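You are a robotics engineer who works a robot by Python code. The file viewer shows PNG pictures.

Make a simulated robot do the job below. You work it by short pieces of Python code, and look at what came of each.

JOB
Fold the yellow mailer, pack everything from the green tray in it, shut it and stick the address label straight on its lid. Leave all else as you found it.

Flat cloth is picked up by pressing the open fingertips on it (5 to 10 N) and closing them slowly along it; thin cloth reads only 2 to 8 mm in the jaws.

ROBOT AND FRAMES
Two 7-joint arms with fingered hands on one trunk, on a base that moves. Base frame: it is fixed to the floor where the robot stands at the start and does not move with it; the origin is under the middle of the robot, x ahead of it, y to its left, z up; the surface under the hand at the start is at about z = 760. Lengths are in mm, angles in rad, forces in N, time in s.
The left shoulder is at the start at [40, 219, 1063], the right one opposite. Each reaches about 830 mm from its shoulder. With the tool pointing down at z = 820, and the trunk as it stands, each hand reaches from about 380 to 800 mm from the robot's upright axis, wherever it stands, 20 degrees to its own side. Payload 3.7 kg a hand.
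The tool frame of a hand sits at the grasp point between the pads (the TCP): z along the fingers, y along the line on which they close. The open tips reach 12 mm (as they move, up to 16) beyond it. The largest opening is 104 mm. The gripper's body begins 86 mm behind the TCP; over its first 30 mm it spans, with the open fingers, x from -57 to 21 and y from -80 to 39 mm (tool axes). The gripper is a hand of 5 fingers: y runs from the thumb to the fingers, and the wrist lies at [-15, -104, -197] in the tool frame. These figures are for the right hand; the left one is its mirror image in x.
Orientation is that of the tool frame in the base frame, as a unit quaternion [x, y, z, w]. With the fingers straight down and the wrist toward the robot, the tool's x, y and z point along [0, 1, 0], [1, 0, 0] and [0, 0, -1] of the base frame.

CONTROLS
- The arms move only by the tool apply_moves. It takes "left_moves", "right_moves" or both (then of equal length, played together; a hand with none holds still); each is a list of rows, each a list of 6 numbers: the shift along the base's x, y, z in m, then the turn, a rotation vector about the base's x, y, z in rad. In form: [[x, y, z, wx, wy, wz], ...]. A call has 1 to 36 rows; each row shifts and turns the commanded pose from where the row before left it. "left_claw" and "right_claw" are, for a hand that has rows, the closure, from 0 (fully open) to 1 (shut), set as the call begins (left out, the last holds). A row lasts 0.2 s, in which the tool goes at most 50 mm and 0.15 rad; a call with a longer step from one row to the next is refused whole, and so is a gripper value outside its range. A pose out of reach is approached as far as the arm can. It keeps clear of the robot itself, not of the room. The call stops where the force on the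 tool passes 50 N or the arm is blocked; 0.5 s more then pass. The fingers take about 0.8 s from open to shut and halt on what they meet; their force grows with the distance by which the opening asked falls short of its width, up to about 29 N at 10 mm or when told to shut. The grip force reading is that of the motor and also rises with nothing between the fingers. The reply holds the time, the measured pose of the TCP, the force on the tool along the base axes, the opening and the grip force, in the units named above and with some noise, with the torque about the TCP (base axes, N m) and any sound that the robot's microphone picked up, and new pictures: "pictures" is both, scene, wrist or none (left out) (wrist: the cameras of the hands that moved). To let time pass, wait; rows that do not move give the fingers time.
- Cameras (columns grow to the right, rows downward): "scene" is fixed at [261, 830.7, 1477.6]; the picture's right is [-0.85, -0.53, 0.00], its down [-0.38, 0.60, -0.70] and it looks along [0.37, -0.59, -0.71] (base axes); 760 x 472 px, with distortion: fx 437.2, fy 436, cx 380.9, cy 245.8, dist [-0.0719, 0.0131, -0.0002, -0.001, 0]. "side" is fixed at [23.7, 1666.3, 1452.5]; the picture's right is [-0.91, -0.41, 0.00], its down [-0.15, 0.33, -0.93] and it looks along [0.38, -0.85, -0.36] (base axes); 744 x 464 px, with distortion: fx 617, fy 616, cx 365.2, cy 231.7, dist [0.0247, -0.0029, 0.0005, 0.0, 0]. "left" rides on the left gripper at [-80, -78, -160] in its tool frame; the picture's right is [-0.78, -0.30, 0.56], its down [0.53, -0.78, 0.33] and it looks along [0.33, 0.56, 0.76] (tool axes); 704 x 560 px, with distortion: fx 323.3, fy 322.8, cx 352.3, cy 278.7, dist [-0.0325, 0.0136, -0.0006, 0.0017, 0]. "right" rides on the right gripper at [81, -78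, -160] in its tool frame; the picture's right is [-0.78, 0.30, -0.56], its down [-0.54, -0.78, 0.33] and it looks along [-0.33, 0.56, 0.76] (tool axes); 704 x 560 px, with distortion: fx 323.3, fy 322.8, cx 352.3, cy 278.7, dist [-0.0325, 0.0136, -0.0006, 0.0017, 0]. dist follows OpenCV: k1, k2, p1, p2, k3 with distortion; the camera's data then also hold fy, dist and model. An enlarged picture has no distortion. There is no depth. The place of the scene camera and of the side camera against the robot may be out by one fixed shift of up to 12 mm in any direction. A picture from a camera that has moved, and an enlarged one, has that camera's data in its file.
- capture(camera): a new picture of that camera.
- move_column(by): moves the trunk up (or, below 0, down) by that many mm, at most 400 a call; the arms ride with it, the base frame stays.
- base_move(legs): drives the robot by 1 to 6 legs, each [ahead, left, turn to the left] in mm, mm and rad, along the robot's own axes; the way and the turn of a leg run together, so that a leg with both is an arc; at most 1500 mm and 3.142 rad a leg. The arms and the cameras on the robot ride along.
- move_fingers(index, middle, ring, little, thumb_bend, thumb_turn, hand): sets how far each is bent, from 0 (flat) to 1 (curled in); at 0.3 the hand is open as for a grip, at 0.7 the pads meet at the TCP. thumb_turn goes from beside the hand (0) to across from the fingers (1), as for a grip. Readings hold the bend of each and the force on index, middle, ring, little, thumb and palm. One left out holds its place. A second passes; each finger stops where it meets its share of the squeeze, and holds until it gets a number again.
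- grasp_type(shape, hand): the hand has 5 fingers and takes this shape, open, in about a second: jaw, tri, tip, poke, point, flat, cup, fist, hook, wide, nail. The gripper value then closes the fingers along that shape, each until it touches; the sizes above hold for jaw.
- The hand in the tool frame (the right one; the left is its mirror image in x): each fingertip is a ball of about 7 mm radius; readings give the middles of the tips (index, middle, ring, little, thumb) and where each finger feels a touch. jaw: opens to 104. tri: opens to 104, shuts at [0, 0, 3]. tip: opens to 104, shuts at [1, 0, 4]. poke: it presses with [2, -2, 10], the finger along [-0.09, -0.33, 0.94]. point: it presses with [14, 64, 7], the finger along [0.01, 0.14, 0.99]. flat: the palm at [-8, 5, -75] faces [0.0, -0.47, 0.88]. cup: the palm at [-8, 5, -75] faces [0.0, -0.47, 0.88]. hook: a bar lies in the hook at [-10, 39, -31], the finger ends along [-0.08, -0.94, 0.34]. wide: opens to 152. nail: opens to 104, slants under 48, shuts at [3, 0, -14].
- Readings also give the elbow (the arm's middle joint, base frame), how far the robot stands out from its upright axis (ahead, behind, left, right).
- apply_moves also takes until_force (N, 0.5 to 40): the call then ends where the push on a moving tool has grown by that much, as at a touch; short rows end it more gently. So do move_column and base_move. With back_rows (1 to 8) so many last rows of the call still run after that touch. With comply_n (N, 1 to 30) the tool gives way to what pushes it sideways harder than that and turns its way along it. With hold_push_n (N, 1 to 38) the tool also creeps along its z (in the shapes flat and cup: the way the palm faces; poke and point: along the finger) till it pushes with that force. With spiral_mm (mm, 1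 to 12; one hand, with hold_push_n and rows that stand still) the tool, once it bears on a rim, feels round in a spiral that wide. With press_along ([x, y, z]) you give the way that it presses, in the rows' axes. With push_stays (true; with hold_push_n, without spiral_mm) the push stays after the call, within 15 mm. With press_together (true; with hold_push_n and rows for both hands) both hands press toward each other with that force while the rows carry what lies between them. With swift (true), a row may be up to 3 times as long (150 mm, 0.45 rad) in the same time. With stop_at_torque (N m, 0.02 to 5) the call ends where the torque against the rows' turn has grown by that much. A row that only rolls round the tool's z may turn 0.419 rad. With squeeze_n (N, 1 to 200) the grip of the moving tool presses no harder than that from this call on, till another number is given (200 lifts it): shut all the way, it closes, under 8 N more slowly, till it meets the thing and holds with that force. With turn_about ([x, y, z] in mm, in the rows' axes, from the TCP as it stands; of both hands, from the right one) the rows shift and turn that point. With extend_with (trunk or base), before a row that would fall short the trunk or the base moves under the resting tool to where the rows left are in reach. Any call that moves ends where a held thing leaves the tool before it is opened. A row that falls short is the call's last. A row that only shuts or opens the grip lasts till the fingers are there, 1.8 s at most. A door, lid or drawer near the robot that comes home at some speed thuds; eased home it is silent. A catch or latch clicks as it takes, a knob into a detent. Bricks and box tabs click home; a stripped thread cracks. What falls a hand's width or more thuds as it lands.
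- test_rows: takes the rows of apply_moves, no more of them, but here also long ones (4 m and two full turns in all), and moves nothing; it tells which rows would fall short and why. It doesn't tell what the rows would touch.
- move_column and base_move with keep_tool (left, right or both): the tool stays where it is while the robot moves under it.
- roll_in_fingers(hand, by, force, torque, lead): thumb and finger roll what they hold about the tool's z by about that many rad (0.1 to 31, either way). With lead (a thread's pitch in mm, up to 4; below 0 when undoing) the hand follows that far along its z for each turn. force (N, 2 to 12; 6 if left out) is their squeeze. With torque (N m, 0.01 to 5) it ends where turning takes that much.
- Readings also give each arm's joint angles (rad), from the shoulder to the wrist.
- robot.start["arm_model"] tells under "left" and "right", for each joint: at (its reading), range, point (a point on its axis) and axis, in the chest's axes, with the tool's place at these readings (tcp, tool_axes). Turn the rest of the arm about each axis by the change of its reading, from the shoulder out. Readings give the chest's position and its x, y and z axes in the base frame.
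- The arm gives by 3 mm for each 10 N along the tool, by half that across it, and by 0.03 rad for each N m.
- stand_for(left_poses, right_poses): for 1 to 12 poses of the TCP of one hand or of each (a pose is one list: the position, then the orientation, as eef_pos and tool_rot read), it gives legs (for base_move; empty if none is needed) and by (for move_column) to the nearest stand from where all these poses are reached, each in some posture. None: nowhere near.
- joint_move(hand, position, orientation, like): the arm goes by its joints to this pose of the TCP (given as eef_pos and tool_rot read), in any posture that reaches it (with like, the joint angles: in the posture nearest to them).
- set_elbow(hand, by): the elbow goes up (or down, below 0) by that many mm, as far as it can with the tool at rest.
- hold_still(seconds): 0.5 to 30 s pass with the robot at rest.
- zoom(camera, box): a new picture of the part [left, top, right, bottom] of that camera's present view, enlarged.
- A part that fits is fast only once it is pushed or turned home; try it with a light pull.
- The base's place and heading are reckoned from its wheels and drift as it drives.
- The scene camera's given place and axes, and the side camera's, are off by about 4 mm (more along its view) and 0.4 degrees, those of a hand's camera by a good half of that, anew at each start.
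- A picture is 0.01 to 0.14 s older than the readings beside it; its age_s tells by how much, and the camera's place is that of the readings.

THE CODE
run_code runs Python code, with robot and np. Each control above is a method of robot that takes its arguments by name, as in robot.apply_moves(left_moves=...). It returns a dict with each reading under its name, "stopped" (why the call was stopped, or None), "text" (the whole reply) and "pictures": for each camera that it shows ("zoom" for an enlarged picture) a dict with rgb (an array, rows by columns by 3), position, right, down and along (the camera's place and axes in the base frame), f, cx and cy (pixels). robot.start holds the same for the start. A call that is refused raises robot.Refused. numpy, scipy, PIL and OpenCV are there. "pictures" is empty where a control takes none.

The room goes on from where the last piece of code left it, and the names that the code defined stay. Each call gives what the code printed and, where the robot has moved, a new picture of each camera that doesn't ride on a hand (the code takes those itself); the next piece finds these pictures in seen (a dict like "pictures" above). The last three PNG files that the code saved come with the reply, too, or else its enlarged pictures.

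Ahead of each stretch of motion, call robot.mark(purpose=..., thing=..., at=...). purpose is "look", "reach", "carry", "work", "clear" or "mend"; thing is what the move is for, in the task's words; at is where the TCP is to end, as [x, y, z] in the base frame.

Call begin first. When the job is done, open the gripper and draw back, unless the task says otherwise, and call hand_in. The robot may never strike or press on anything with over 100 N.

Request:
begin()

```text
The code runs in /workdir/runs/start0.
time: 0.0
left_eef_pos: [396.7, 291.9, 985.3]
left_tool_rot: [0.706, 0.708, -0.001, -0.001]
left_ft_force: [0.3, -0.4, 0.0]
left_torque: [0.0, -0.01, -0.02]
left_grip_width: 103.4
left_gripper_force: 0.0
left_shape: jaw
left_bend: [0.3, 0.3, 0.3, 0.3, 0.3, 0.97]
left_finger forces: [0.1, 0.0, 0.0, 0.0, 0.0, 0.1]
left_fingertips: [[-5.1, 58.9, 2.8], [11.4, 58.2, 4.6], [28.6, 59.9, -0.3], [42.7, 57.4, -18.4], [-0.8, -58.9, 1.4]]
left_joint angles: [0.963, 1.079, -0.316, 2.285, 1.23, -1.897, 0.813]
left_elbow: [178.8, 495.8, 988.7]
right_eef_pos: [528.2, -136.6, 1032.1]
right_tool_rot: [0.707, 0.707, -0.001, 0.0]
right_ft_force: [0.3, -0.4, 0.2]
right_torque: [0.01, 0.01, -0.01]
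right_grip_width: 103.6
right_gripper_force: 0.1
right_shape: jaw
right_bend: [0.3, 0.3, 0.3, 0.3, 0.3, 0.97]
right_finger forces: [0.0, 0.1, 0.0, 0.0, 0.1, 0.0]
right_fingertips: [[6.0, 58.1, 3.1], [-10.2, 58.8, 4.3], [-28.3, 58.7, -0.3], [-43.3, 57.3, -19.0], [0.4, -58.9, 1.6]]
right_joint angles: [1.604, 0.59, -1.056, 1.747, -2.047, 1.778, -2.168]
right_elbow: [314.0, -383.7, 1086.0]
trunk travel left (down, up): [-300.0, 171.0]
robot x, y, heading: [-3.7, 0.9, -0.003]
stands out: [605.0, 398.0, 575.0, 456.0]
chest position: [0.7, 0.2, 1063.4]
chest axes: [[1.0, 0.0, -0.0015], [0.0, 1.0, -0.0008], [0.0015, 0.0008, 1.0]]
at 0 s; pictures: scene, side
```

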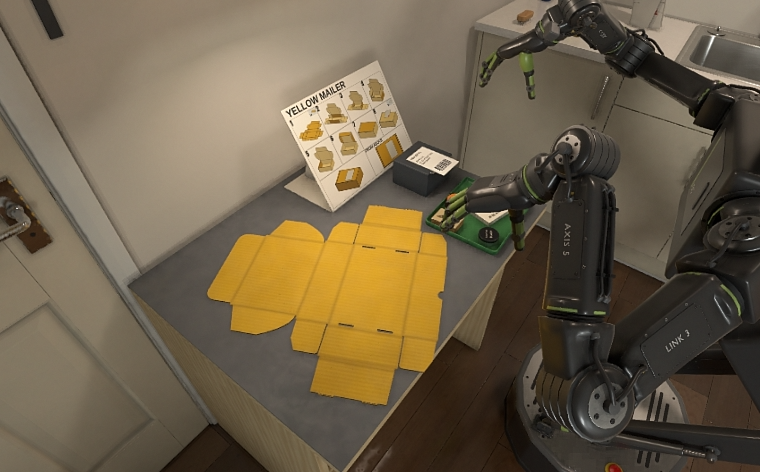

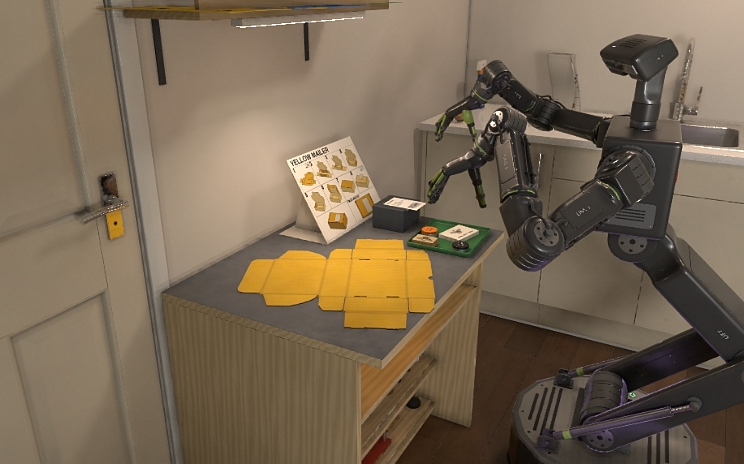

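```python
from PIL import Image
import cv2
def save(p,name):
    Image.fromarray(np.asarray(p['rgb']).astype(np.uint8)).save(name)
z=robot.zoom(camera='scene',box=[270,50,430,215]); save(z['pictures']['zoom'],'a.png')
print({k:v for k,v in z['pictures']['zoom'].items() if k!='rgb'}, z['pictures']['zoom']['rgb'].shape)
z=robot.zoom(camera='side',box=[275,125,395,250]); save(z['pictures']['zoom'],'b.png')
r=robot.capture(camera='right'); save(r['pictures']['right'],'c.png')
print(robot.start.keys()); print(robot.start['arm_model'])
```

```text
{'position': array([ 261. ,  830.7, 1477.6]), 'right': array([-0.8465, -0.5324,  0.    ]), 'down': array([-0.3804,  0.6049, -0.6996]), 'along': array([ 0.3724, -0.5922, -0.7145]), 'f': 1222.7, 'cx': 467.7, 'cy': 558.9, 'age_s': 0.064} (473, 760, 3)
dict_keys(['stopped', 'text', 'time', 'left_eef_pos', 'left_tool_rot', 'left_ft_force', 'left_torque', 'left_grip_width', 'left_gripper_force', 'left_shape', 'left_bend', 'left_finger forces', 'left_fingertips', 'left_joint angles', 'left_elbow', 'right_eef_pos', 'right_tool_rot', 'right_ft_force', 'right_torque', 'right_grip_width', 'right_gripper_force', 'right_shape', 'right_bend', 'right_finger forces', 'right_fingertips', 'right_joint angles', 'right_elbow', 'trunk travel left (down, up)', 'robot x, y, heading', 'stands out', 'chest position', 'chest axes', 'pictures', 'arm_model'])
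{'left': {'at': [0.96342, 1.07809, -0.31643, 2.28429, 1.23028, -1.89787, 0.81332], 'range': [[-1.15192, 2.96706], [-0.40143, 2.56563], [-2.56563, 2.56563], [0.03491, 2.51327], [-2.86234, 2.86234], [-2.00713, 2.00713], [-3.00197, 3.00197]], 'point': [[38.4, 149.8, 0.8], [38.4, 218.3, 0.8], [75.4, 302.2, -24.7], [177.0, 494.9, -71.9], [223.4, 441.8, -7.0], [288.1, 304.7, 122.1], [321.3, 304.7, 78.2]], 'axis': [[0.0, -1.0, -0.0008], [0.5695, -0.0007, 0.822], [-0.3888, -0.8813, 0.2686], [0.5111, -0.4489, -0.733], [-0.3251, 0.6884, -0.6484], [-0.5793, -0.6869, -0.4389], [-0.6034, -0.0007, 0.7974]], 'slides': [False, False, False, False, False, False, False], 'tcp': [393.0, 289.9, -75.0], 'tool_axes': [[-0.0002, 1.0, 0.0007], [1.0, 0.0002, 0.002], [0.002, 0.0007, -1.0]]}, 'right': {'at': [1.60483, 0.59062, -1.05592, 1.74777, -2.0464, 1.77884, -2.167], 'range': [[-1.15192, 2.96706], [-0.40143, 2.56563], [-2.56563, 2.56563], [0.03491, 2.51327], [-2.86234, 2.86234], [-2.00713, 2.00713], [-3.00197, 3.00197]], 'point': [[38.4, -151.5, 0.5], [38.4, -220.0, 0.5], [117.4, -273.0, 3.2], [311.0, -382.2, 19.9], [358.4, -314.8, 68.8], [420.8, -153.7, 167.7], [454.0, -153.6, 123.9]], 'axis': [[0.0, -1.0, -0.0008], [0.0355, 0.0008, -0.9994], [0.8301, -0.5569, 0.029], [-0.305, -0.4097, 0.8597], [0.3135, 0.8092, 0.4968], [-0.6598, 0.5619, -0.4989], [0.6035, 0.0006, -0.7974]], 'slides': [False, False, False, False, False, False, False], 'tcp': [525.6, -138.5, -29.3], 'tool_axes': [[0.0, 1.0, 0.0008], [1.0, 0.0, 0.0021], [0.0021, 0.0008, -1.0]]}}
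at 0 s; pictures: a.png, b.png, c.png
```

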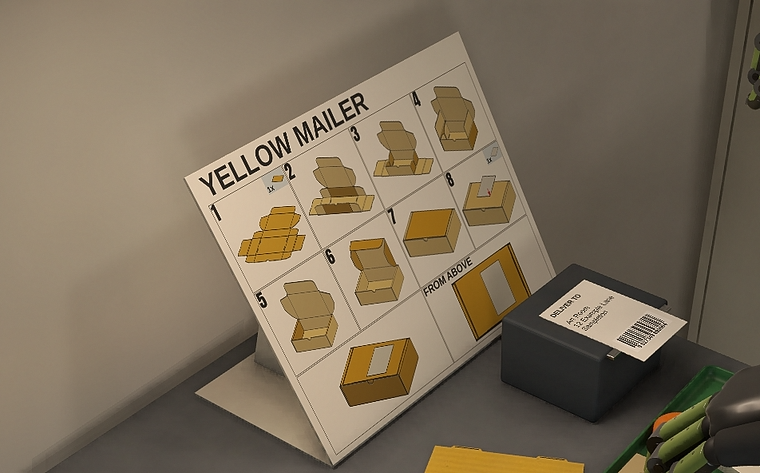

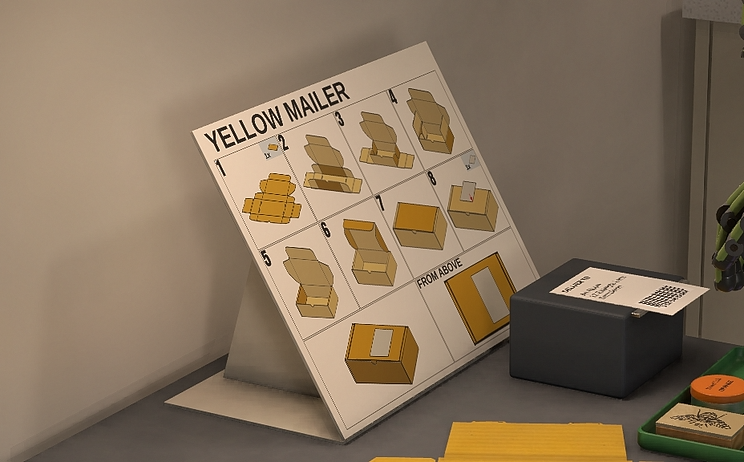

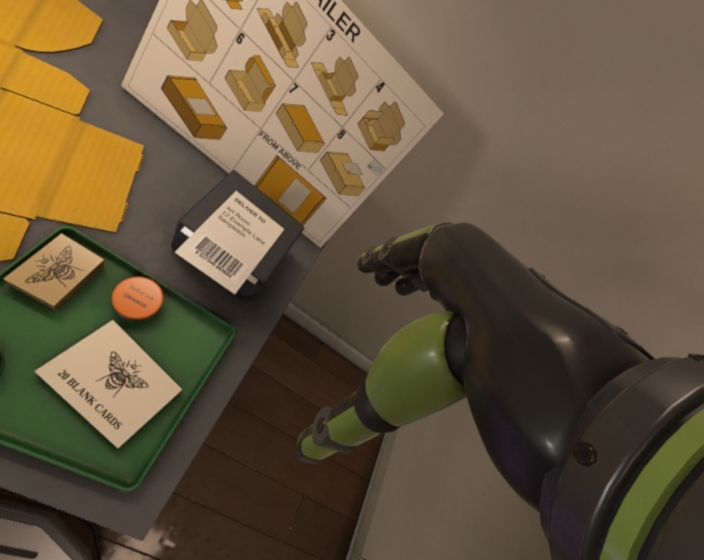

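```python
def Z(cam,box,name):
    z=robot.zoom(camera=cam,box=box)['pictures']['zoom']; save(z,name); return z
Z('scene',[285,85,355,145],'a.png')
Z('scene',[335,70,405,130],'b.png')
Z('scene',[305,120,405,200],'c.png')
```

```text
at 0 s; pictures: a.png, b.png, c.png
```

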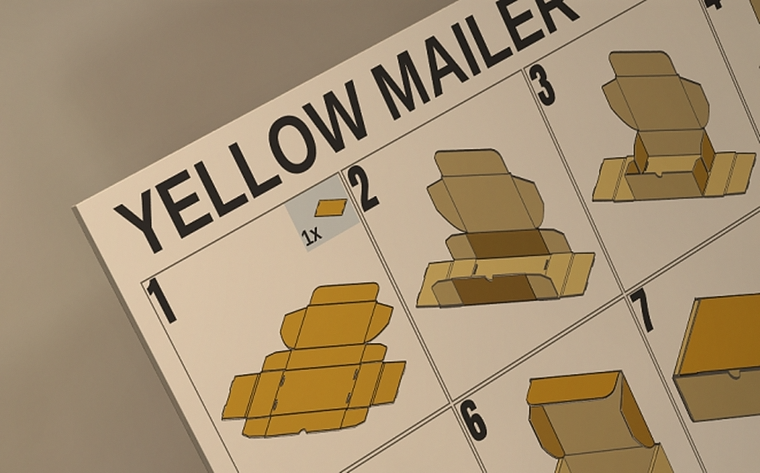

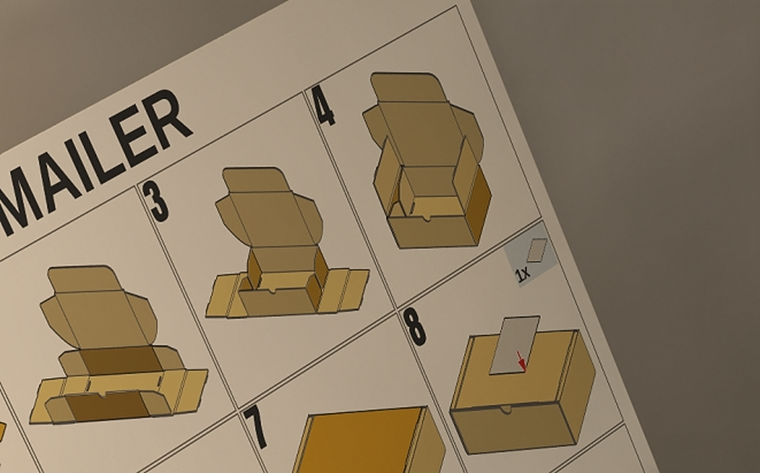

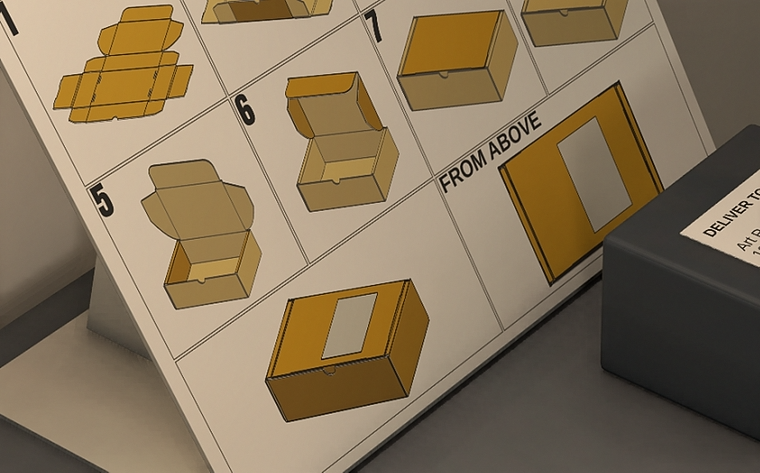

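```python
zA=Z('scene',[195,195,465,415],'a.png')
zB=Z('side',[225,215,455,345],'b.png')
zC=Z('side',[360,180,510,270],'c.png')
```

```text
at 0 s; pictures: a.png, b.png, c.png
```

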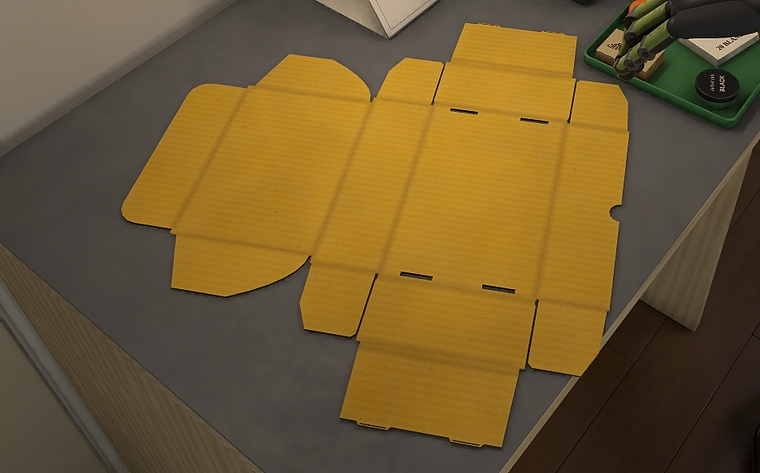

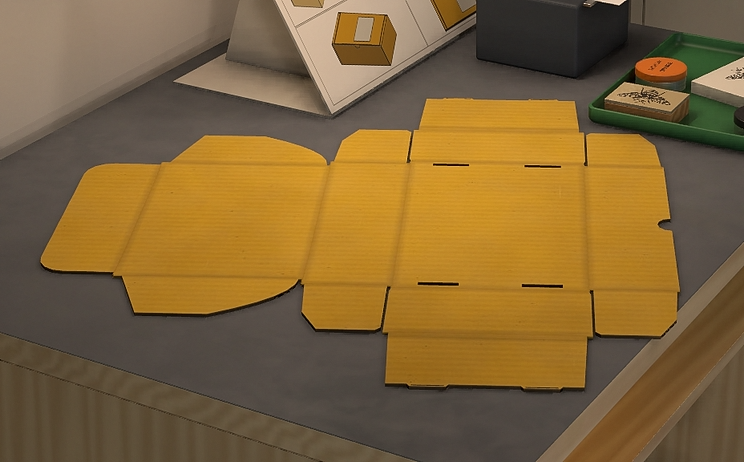

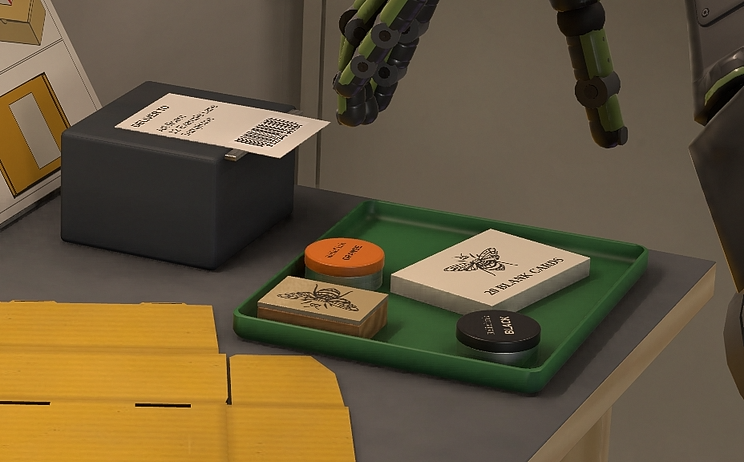

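```python
L0=robot.capture(camera='left')['pictures']['left']; save(L0,'a.png')
R0=robot.capture(camera='right')['pictures']['right']
zR=Z('right',[0,160,330,500],'b.png')
zR2=Z('right',[130,0,450,260],'c.png')
print({k:v for k,v in L0.items() if k!='rgb'})
print({k:v for k,v in R0.items() if k!='rgb'})
```

```text
{'position': array([ 318.1,  209.4, 1144.6]), 'right': array([-0.2966, -0.777 , -0.5552]), 'down': array([-0.7777,  0.5339, -0.3319]), 'along': array([ 0.5543,  0.3333, -0.7626]), 'f': 323.3, 'cx': 352.3, 'cy': 278.7, 'fy': 322.8, 'dist': array([-0.0325,  0.0136, -0.0006,  0.0017,  0.    ]), 'model': 'radial', 'age_s': 0.034}
{'position': array([ 450.9,  -57.2, 1189.9]), 'right': array([ 0.2971, -0.7759,  0.5565]), 'down': array([-0.7765, -0.5355, -0.3321]), 'along': array([ 0.5557, -0.3335, -0.7616]), 'f': 323.3, 'cx': 352.3, 'cy': 278.7, 'fy': 322.8, 'dist': array([-0.0325,  0.0136, -0.0006,  0.0017,  0.    ]), 'model': 'radial', 'age_s': 0.027}
at 0 s; pictures: a.png, b.png, c.png
```

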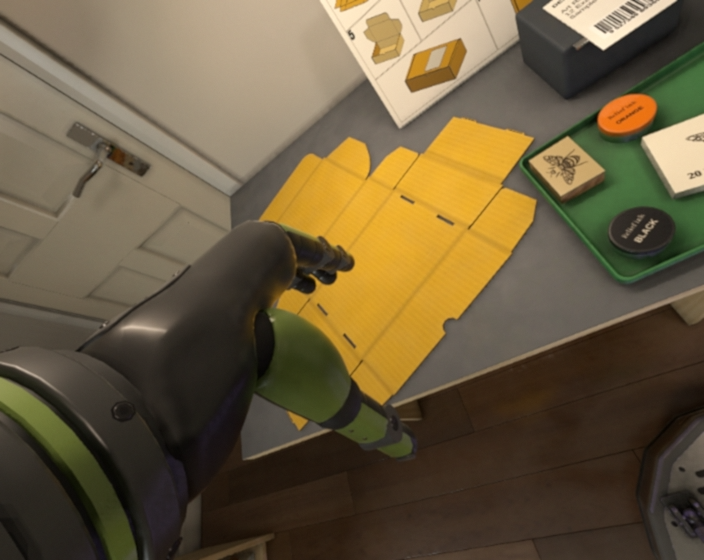

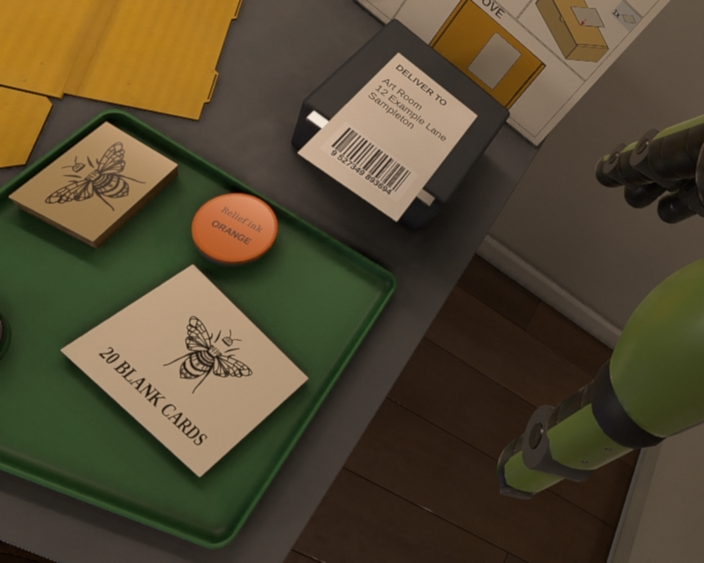

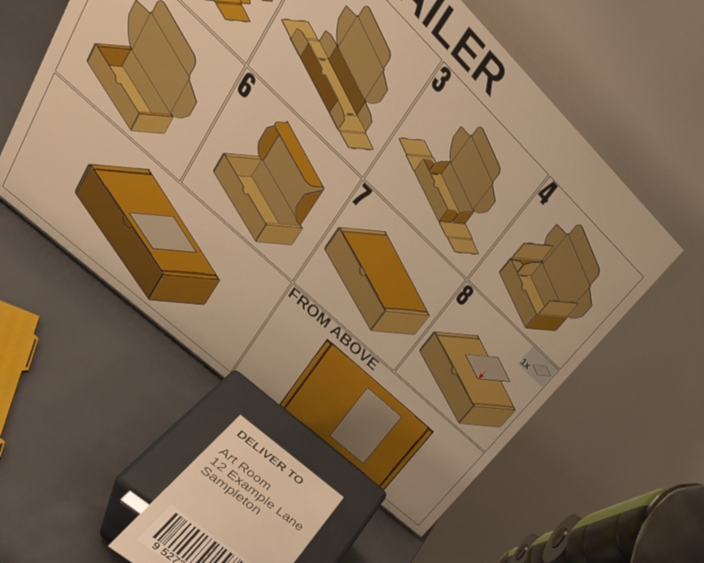

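```python
from scipy.spatial.transform import Rotation as Rot
def camK(p):
    return np.array(p['position'],float),np.array([p['right'],p['down'],p['along']],float)
def proj(p,P):
    o,R=camK(p); P=np.asarray(P,float); q=(P-o)@R.T
    x=q[...,0]/q[...,2]; y=q[...,1]/q[...,2]
    d=p.get('dist')
    if d is not None:
        k1,k2,p1,p2,k3=d; r2=x*x+y*y; s=1+k1*r2+k2*r2**2+k3*r2**3
        x,y=x*s+2*p1*x*y+p2*(r2+2*x*x), y*s+p1*(r2+2*y*y)+2*p2*x*y
    return np.stack([x*p['f']+p['cx'],y*p.get('fy',p['f'])+p['cy']],-1)
def ray(p,uv):
    o,R=camK(p); K=np.array([[p['f'],0,p['cx']],[0,p.get('fy',p['f']),p['cy']],[0,0,1.]])
    d=p.get('dist'); d=np.zeros(5) if d is None else np.array(d,float)
    xy=cv2.undistortPoints(np.array([[uv]],float),K,d)[0,0]
    v=R.T@np.array([xy[0],xy[1],1]); return o,v/np.linalg.norm(v)
def onz(p,uv,z):
    o,v=ray(p,uv); return o+v*(z-o[2])/v[2]
def tri(*obs):
    A=np.zeros((3,3));b=np.zeros(3);rs=[]
    for p,uv in obs:
        o,v=ray(p,uv); M=np.eye(3)-np.outer(v,v);A+=M;b+=M@o;rs.append((o,M))
    P=np.linalg.solve(A,b); return P,[round(float(np.linalg.norm(M@(P-o))),1) for o,M in rs]
def top(p,z,x0,x1,y0,y1,s=1.5,grid=50):
    xs=np.arange(x1,x0,-1/s); ys=np.arange(y1,y0,-1/s)
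    X,Y=np.meshgrid(xs,ys,indexing='ij'); uv=proj(p,np.stack([X,Y,np.full_like(X,z)],-1)).astype(np.float32)
    im=cv2.remap(np.asarray(p['rgb']).astype(np.uint8),uv[...,0],uv[...,1],cv2.INTER_CUBIC)
    if grid:
        for x in range(int(np.ceil(x0/grid)*grid),int(x1),grid):
            r=int(round((x1-x)*s)); im[r,::6]=(0,255,255); cv2.putText(im,str(x),(2,r-2),0,0.4,(255,255,255),1)
        for y in range(int(np.ceil(y0/grid)*grid),int(y1),grid):
            c=int(round((y1-y)*s)); im[::6,c]=(0,255,255); cv2.putText(im,str(y),(c+2,12),0,0.4,(255,255,255),1)
    return im
pts={'lidtab':((122,210),(41,263)),'innerL1':((341,418),(385,383)),'innerL2':((502,447),(585,387)),'innerR1':((466,23),(427,99)),'innerR2':((577,37),(575,101)),'wingL':((172,288),(135,311)),'wingR':((290,55),(205,136)),'slotL1':((416,276),(438,284)),'slotL2':((499,289),(542,286)),'slotR1':((464,111),(451,165)),'slotR2':((534,121),(543,167))}
for k,(a,b) in pts.items():
    P,e=tri((zA,a),(zB,b)); print(k,P.round(1),e)
print(tri((zA,(464,111)),(zB,(451,165)),(L0,(407,199))), tri((zA,(534,121)),(L0,(445,219))),tri((zA,(499,289)),(L0,(350,340))))
Image.fromarray(top(zA,763,330,950,-50,650)).save('a.png')
Image.fromarray(top(L0,763,330,950,-250,650,1.2)).save('b.png')
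Image.fromarray(top(R0,763,330,950,-350,350,1.5)).save('c.png')
```

```text
lidtab [872.  548.3 759.7] [3.4, 3.4]
innerL1 [551.2 604.4 762.3] [3.3, 3.3]
innerL2 [425.4 555.7 764.3] [2.7, 2.7]
innerR1 [738.3 133.3 764. ] [4.8, 4.8]
innerR2 [610.6  90.1 768.3] [4.3, 4.3]
wingL [761.4 588.  762.3] [3.5, 3.5]
wingR [882.5 286.1 760.6] [4.6, 4.6]
slotL1 [578.7 459.1 763.2] [3.2, 3.2]
slotL2 [506.3 430.8 763.9] [3.4, 3.4]
slotR1 [658.7 257.5 763.5] [3.9, 3.9]
slotR2 [585.7 231.4 764.9] [3.6, 3.6]
(array([665.21560283, 246.09264562, 755.75563727]), [6.1, 3.9, 2.6]) (array([593.30636179, 215.61624311, 750.61899643]), [4.7, 4.7]) (array([511.04710838, 420.94016565, 749.48003207]), [3.2, 3.2])
Traceback (most recent call last):
  File "code5", line 38, in <module>
    Image.fromarray(top(zA,763,330,950,-50,650)).save('a.png')
                    ~~~^^^^^^^^^^^^^^^^^^^^^^^^
  File "code5", line 32, in top
    c=int(round((y1-y)*s)); im[::6,c]=(0,255,255); cv2.putText(im,str(y),(c+2,12),0,0.4,(255,255,255),1)
                            ~~^^^^^^^
IndexError: index 1050 is out of bounds for axis 1 with size 1050
at 0 s; pictures: none, as the robot has not moved
```

```python
def top(p,z,x0,x1,y0,y1,s=1.5,grid=50):
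    xs=np.arange(x1,x0,-1/s); ys=np.arange(y1,y0,-1/s)
    X,Y=np.meshgrid(xs,ys,indexing='ij'); uv=proj(p,np.stack([X,Y,np.full_like(X,z)],-1)).astype(np.float32)
    im=cv2.remap(np.asarray(p['rgb']).astype(np.uint8),uv[...,0],uv[...,1],cv2.INTER_CUBIC)
    if grid:
        for x in range(int(np.ceil((x0+1)/grid)*grid),int(x1),grid):
            r=int(round((x1-x)*s)); im[r,::6]=(0,255,255); cv2.putText(im,str(x),(2,r-2),0,0.4,(255,255,255),1)
        for y in range(int(np.ceil((y0+1)/grid)*grid),int(y1),grid):
            c=int(round((y1-y)*s)); im[::6,c]=(0,255,255); cv2.putText(im,str(y),(c+2,12),0,0.4,(255,255,255),1)
    return im
S0=robot.capture(camera='scene')['pictures']['scene']; D0=robot.capture(camera='side')['pictures']['side']
Image.fromarray(top(S0,760,330,1050,-300,750,1.1)).save('a.png')
Image.fromarray(top(L0,760,330,950,-250,650,1.2)).save('b.png')
Image.fromarray(top(R0,760,330,950,-350,350,1.5)).save('c.png')
```

```text
at 0 s; pictures: a.png, b.png, c.png
```

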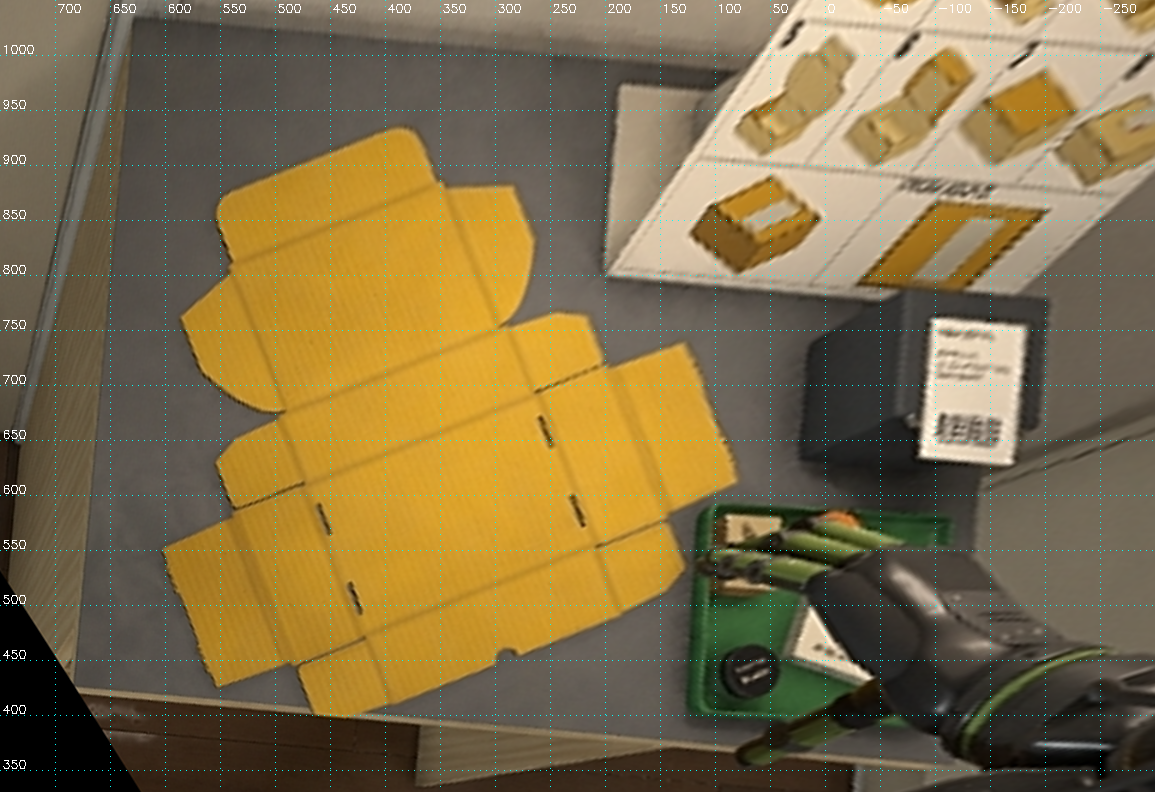

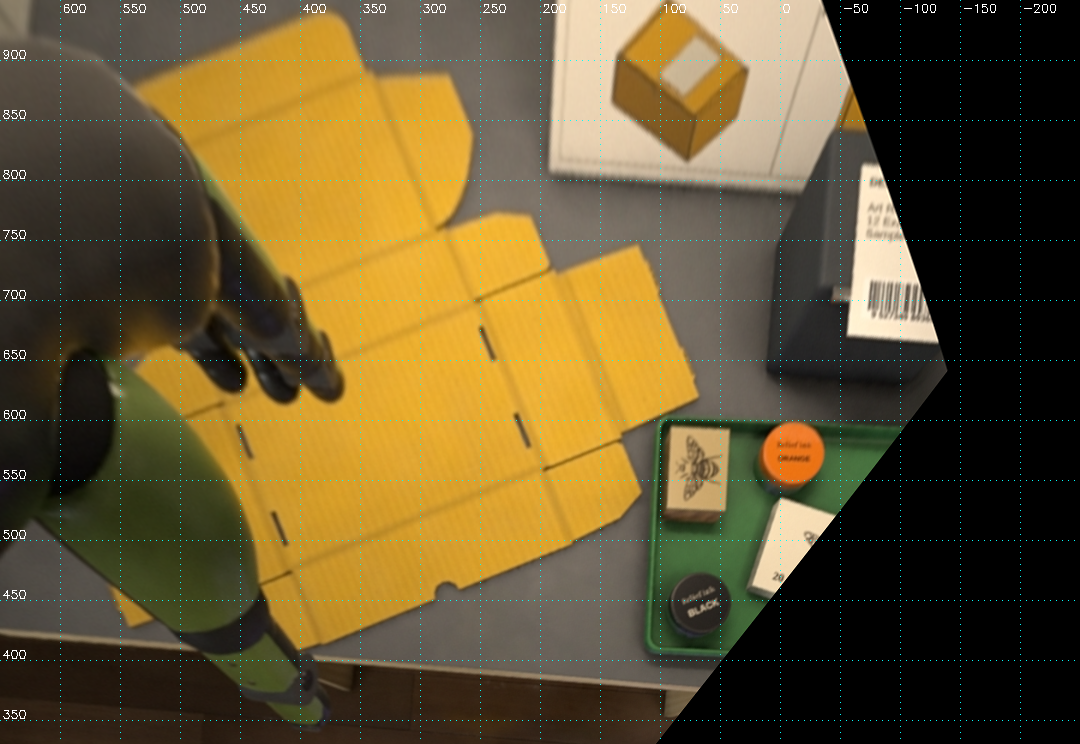

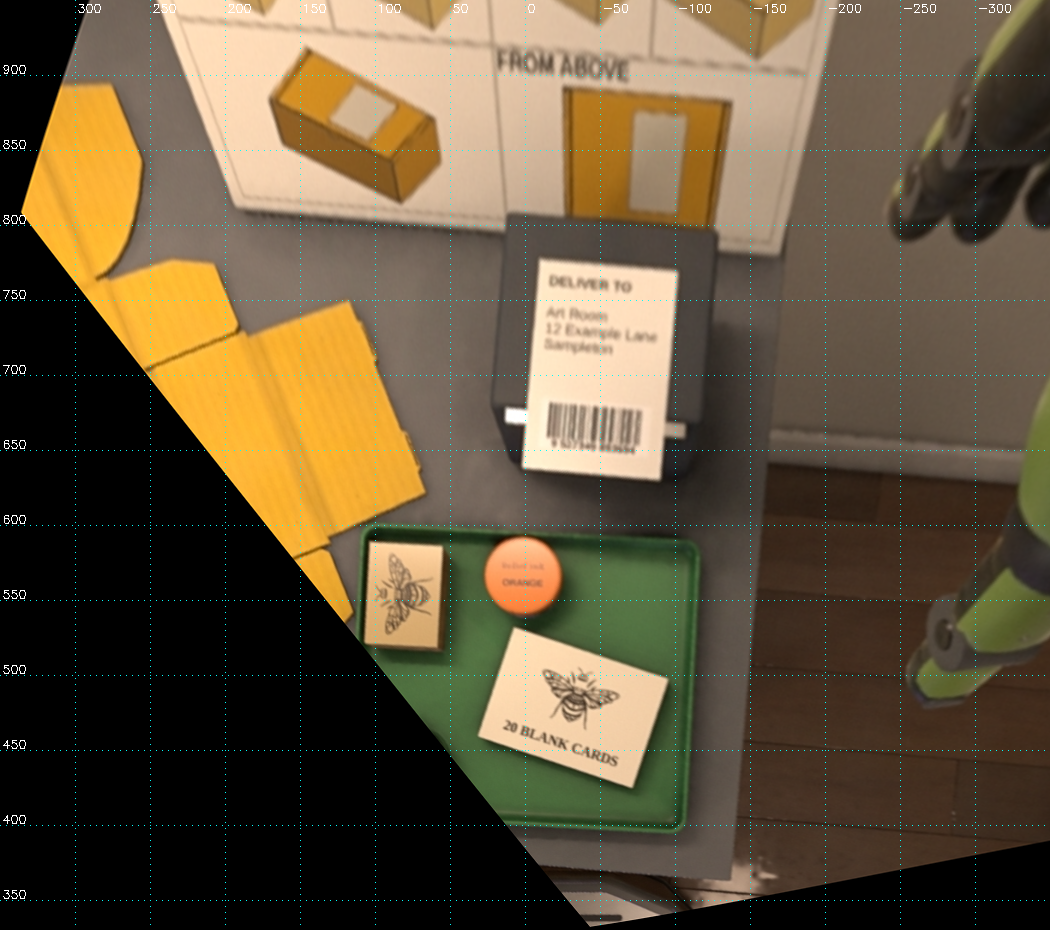

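```python
z1=Z('side',[325,275,445,345],'a.png')
z2=Z('side',[230,250,350,320],'b.png')
z3=Z('left',[400,95,560,225],'c.png')
```

```text
at 0 s; pictures: a.png, b.png, c.png
```

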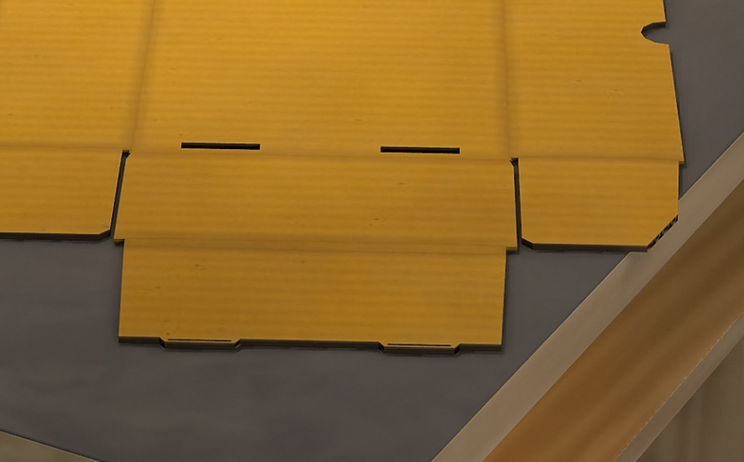

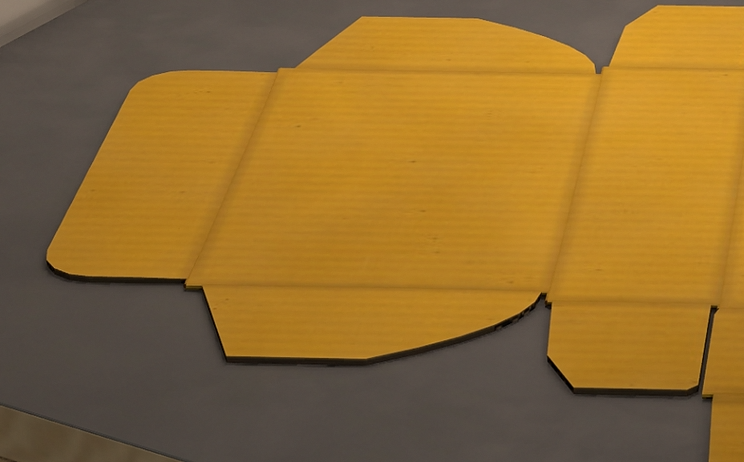

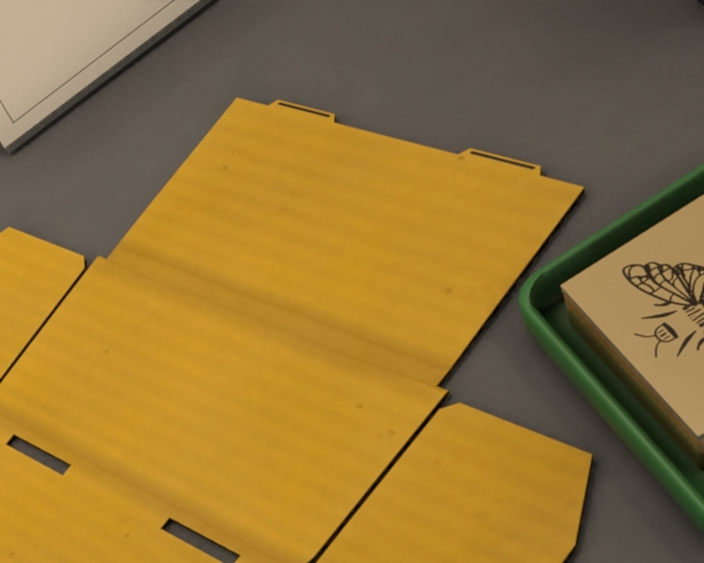

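```python
def frame(o,deg):
    a=np.radians(deg); return np.array([o[0],o[1],0.]),np.array([np.cos(a),np.sin(a),0]),np.array([-np.sin(a),np.cos(a),0])
def rect(ps,F,z,u0,u1,v0,v1,s=2,grid=20):
    o,U,V=F
    us=np.arange(u1,u0,-1/s); vs=np.arange(v1,v0,-1/s)
    A,B=np.meshgrid(us,vs,indexing='ij'); P=o+A[...,None]*U+B[...,None]*V+np.array([0,0,z])
    out=np.zeros(A.shape+(3,),np.uint8)
    for p in ps:
        uv=proj(p,P).astype(np.float32); h,w=np.asarray(p['rgb']).shape[:2]
        im=cv2.remap(np.asarray(p['rgb']).astype(np.uint8),uv[...,0],uv[...,1],cv2.INTER_CUBIC)
        m=(uv[...,0]>1)&(uv[...,0]<w-2)&(uv[...,1]>1)&(uv[...,1]<h-2); out[m]=im[m]
    if grid:
        for x in range(int(np.ceil((u0+1)/grid)*grid),int(u1),grid):
            r=int(round((u1-x)*s)); out[r,::8]=(0,0,255); cv2.putText(out,str(x),(2,r-2),0,0.4,(255,255,255),1)
        for y in range(int(np.ceil((v0+1)/grid)*grid),int(v1),grid):
            c=int(round((v1-y)*s)); out[::8,c]=(0,0,255); cv2.putText(out,str(y),(c+2,12),0,0.35,(255,255,255),1)
    return out
def tiles(cam,box,nx,ny):
    l,t,r,b=box; out=[]
    for i in range(nx):
        for j in range(ny):
            bx=[l+(r-l)*i/nx-4,t+(b-t)*j/ny-4,l+(r-l)*(i+1)/nx+4,t+(b-t)*(j+1)/ny+4]
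            out.append(robot.zoom(camera=cam,box=[int(v) for v in bx])['pictures']['zoom'])
    return out
TS=tiles('scene',[200,195,455,410],2,3)
F=frame((582,345),20.5)
Image.fromarray(rect(TS,F,763,-160,370,-270,270,2)).save('a.png')
TL=tiles('left',[250,100,550,440],2,3)
F2=frame((587,337),20.5)
Image.fromarray(rect(TL,F2,763,-160,370,-270,270,2)).save('b.png')
```

```text
at 0 s; pictures: a.png, b.png
```

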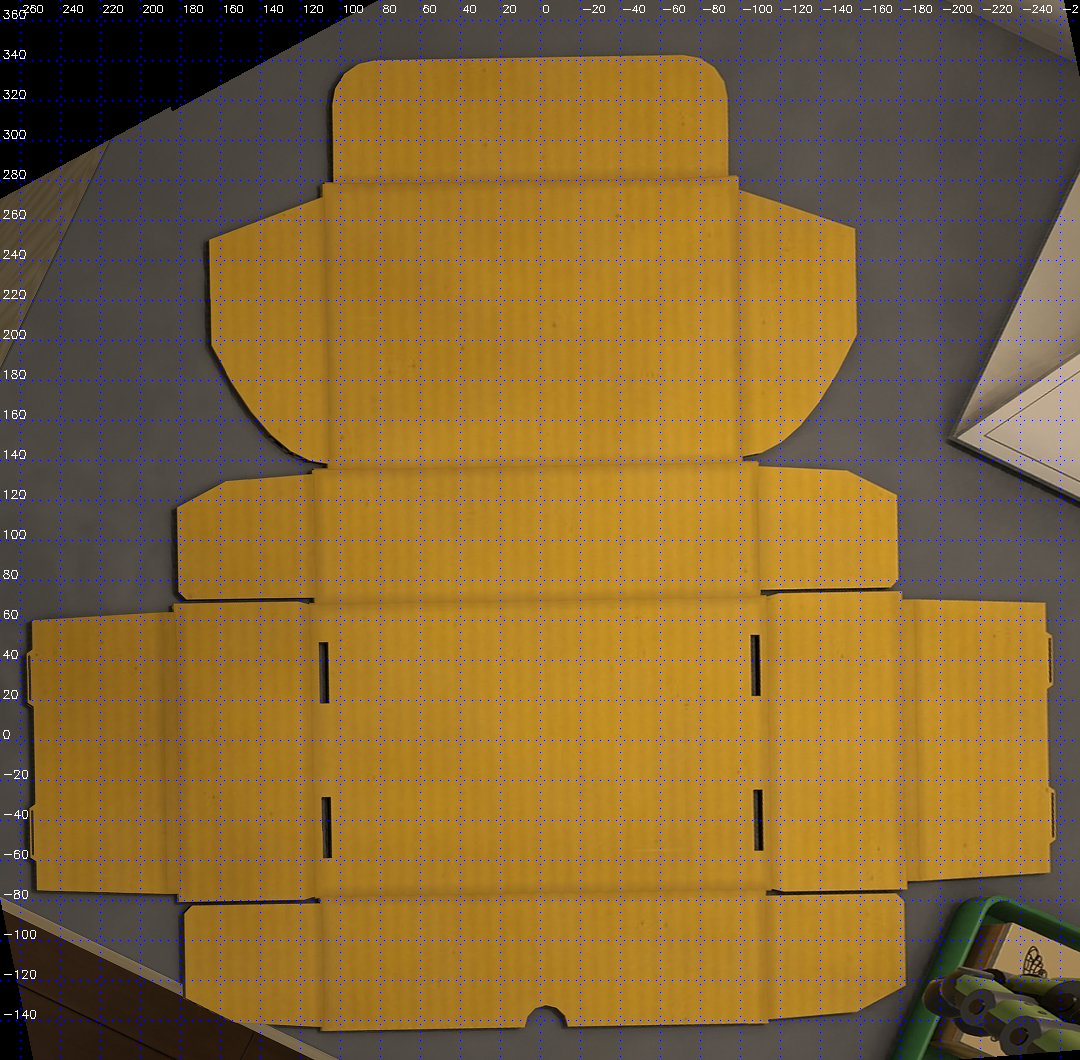

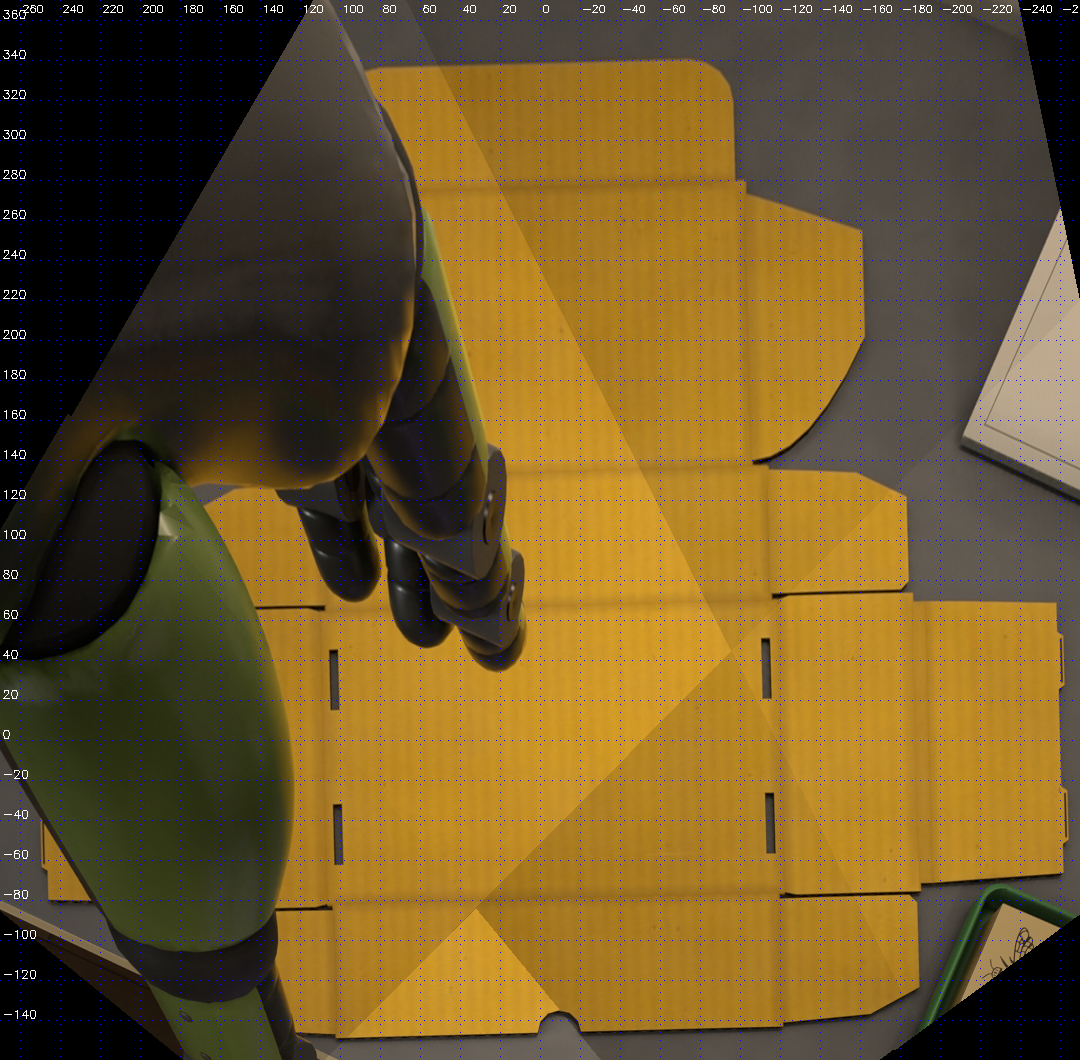

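```python
h1=Z('side',[415,135,505,215],'a.png')
h2=Z('scene',[470,25,570,110],'b.png')
h3=Z('right',[280,215,460,480],'c.png')
```

```text
at 0 s; pictures: a.png, b.png, c.png
```

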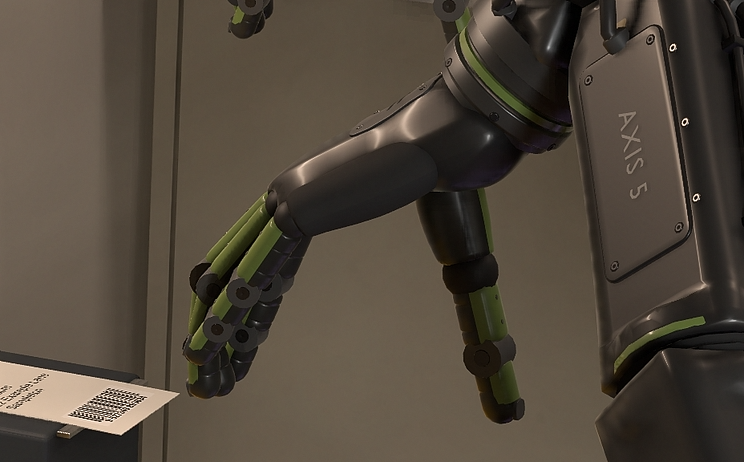

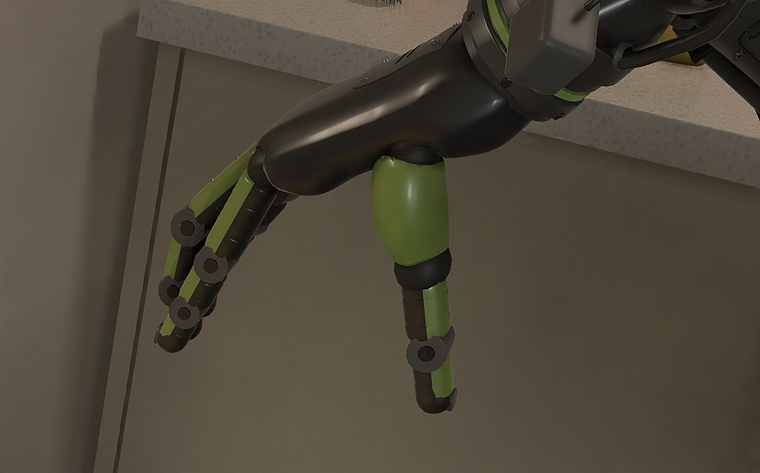

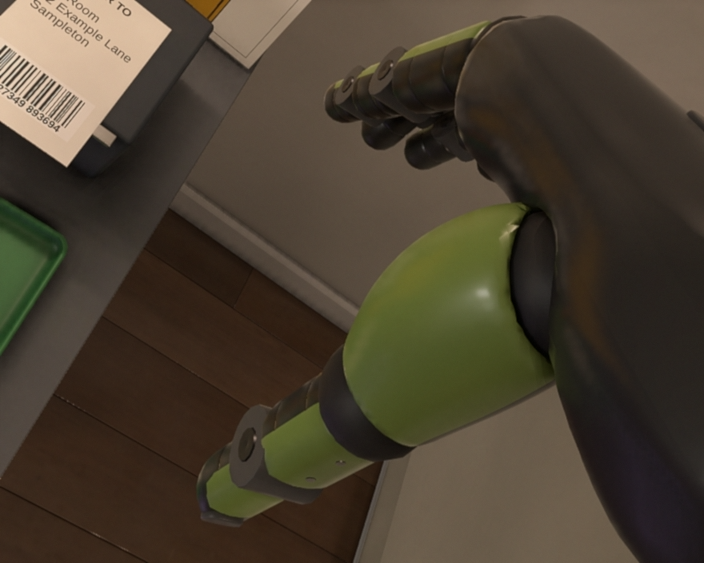

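```python
a=Z('scene',[520,85,545,105],'t.png'); b=Z('scene',[478,70,503,90],'t.png')
c=Z('right',[285,415,345,475],'t.png'); d=Z('right',[350,235,400,285],'t.png')
e=Z('left',[375,415,430,470],'t.png'); f=Z('side',[468,190,493,212],'t.png')
def mosaic(ps,name,w=500,nc=3):
    ims=[cv2.resize(np.asarray(p['rgb'] if isinstance(p,dict) else p).astype(np.uint8),(w,int(w*0.72))) for p in ps]
    while len(ims)%nc: ims.append(ims[0]*0)
    Image.fromarray(np.vstack([np.hstack(ims[i:i+nc]) for i in range(0,len(ims),nc)])).save(name)
br=lambda p:np.clip(np.asarray(p['rgb']).astype(float)*1.8,0,255)
mosaic([br(x) for x in (a,b,c,d,e,f)],'a.png')
Image.fromarray(top(S0,250,-400,600,-500,500,0.9,100)).save('b.png')
print(robot.start['left_eef_pos'])
```

```text
[396.7, 291.9, 985.3]
at 0 s; pictures: t.png, a.png, b.png
```

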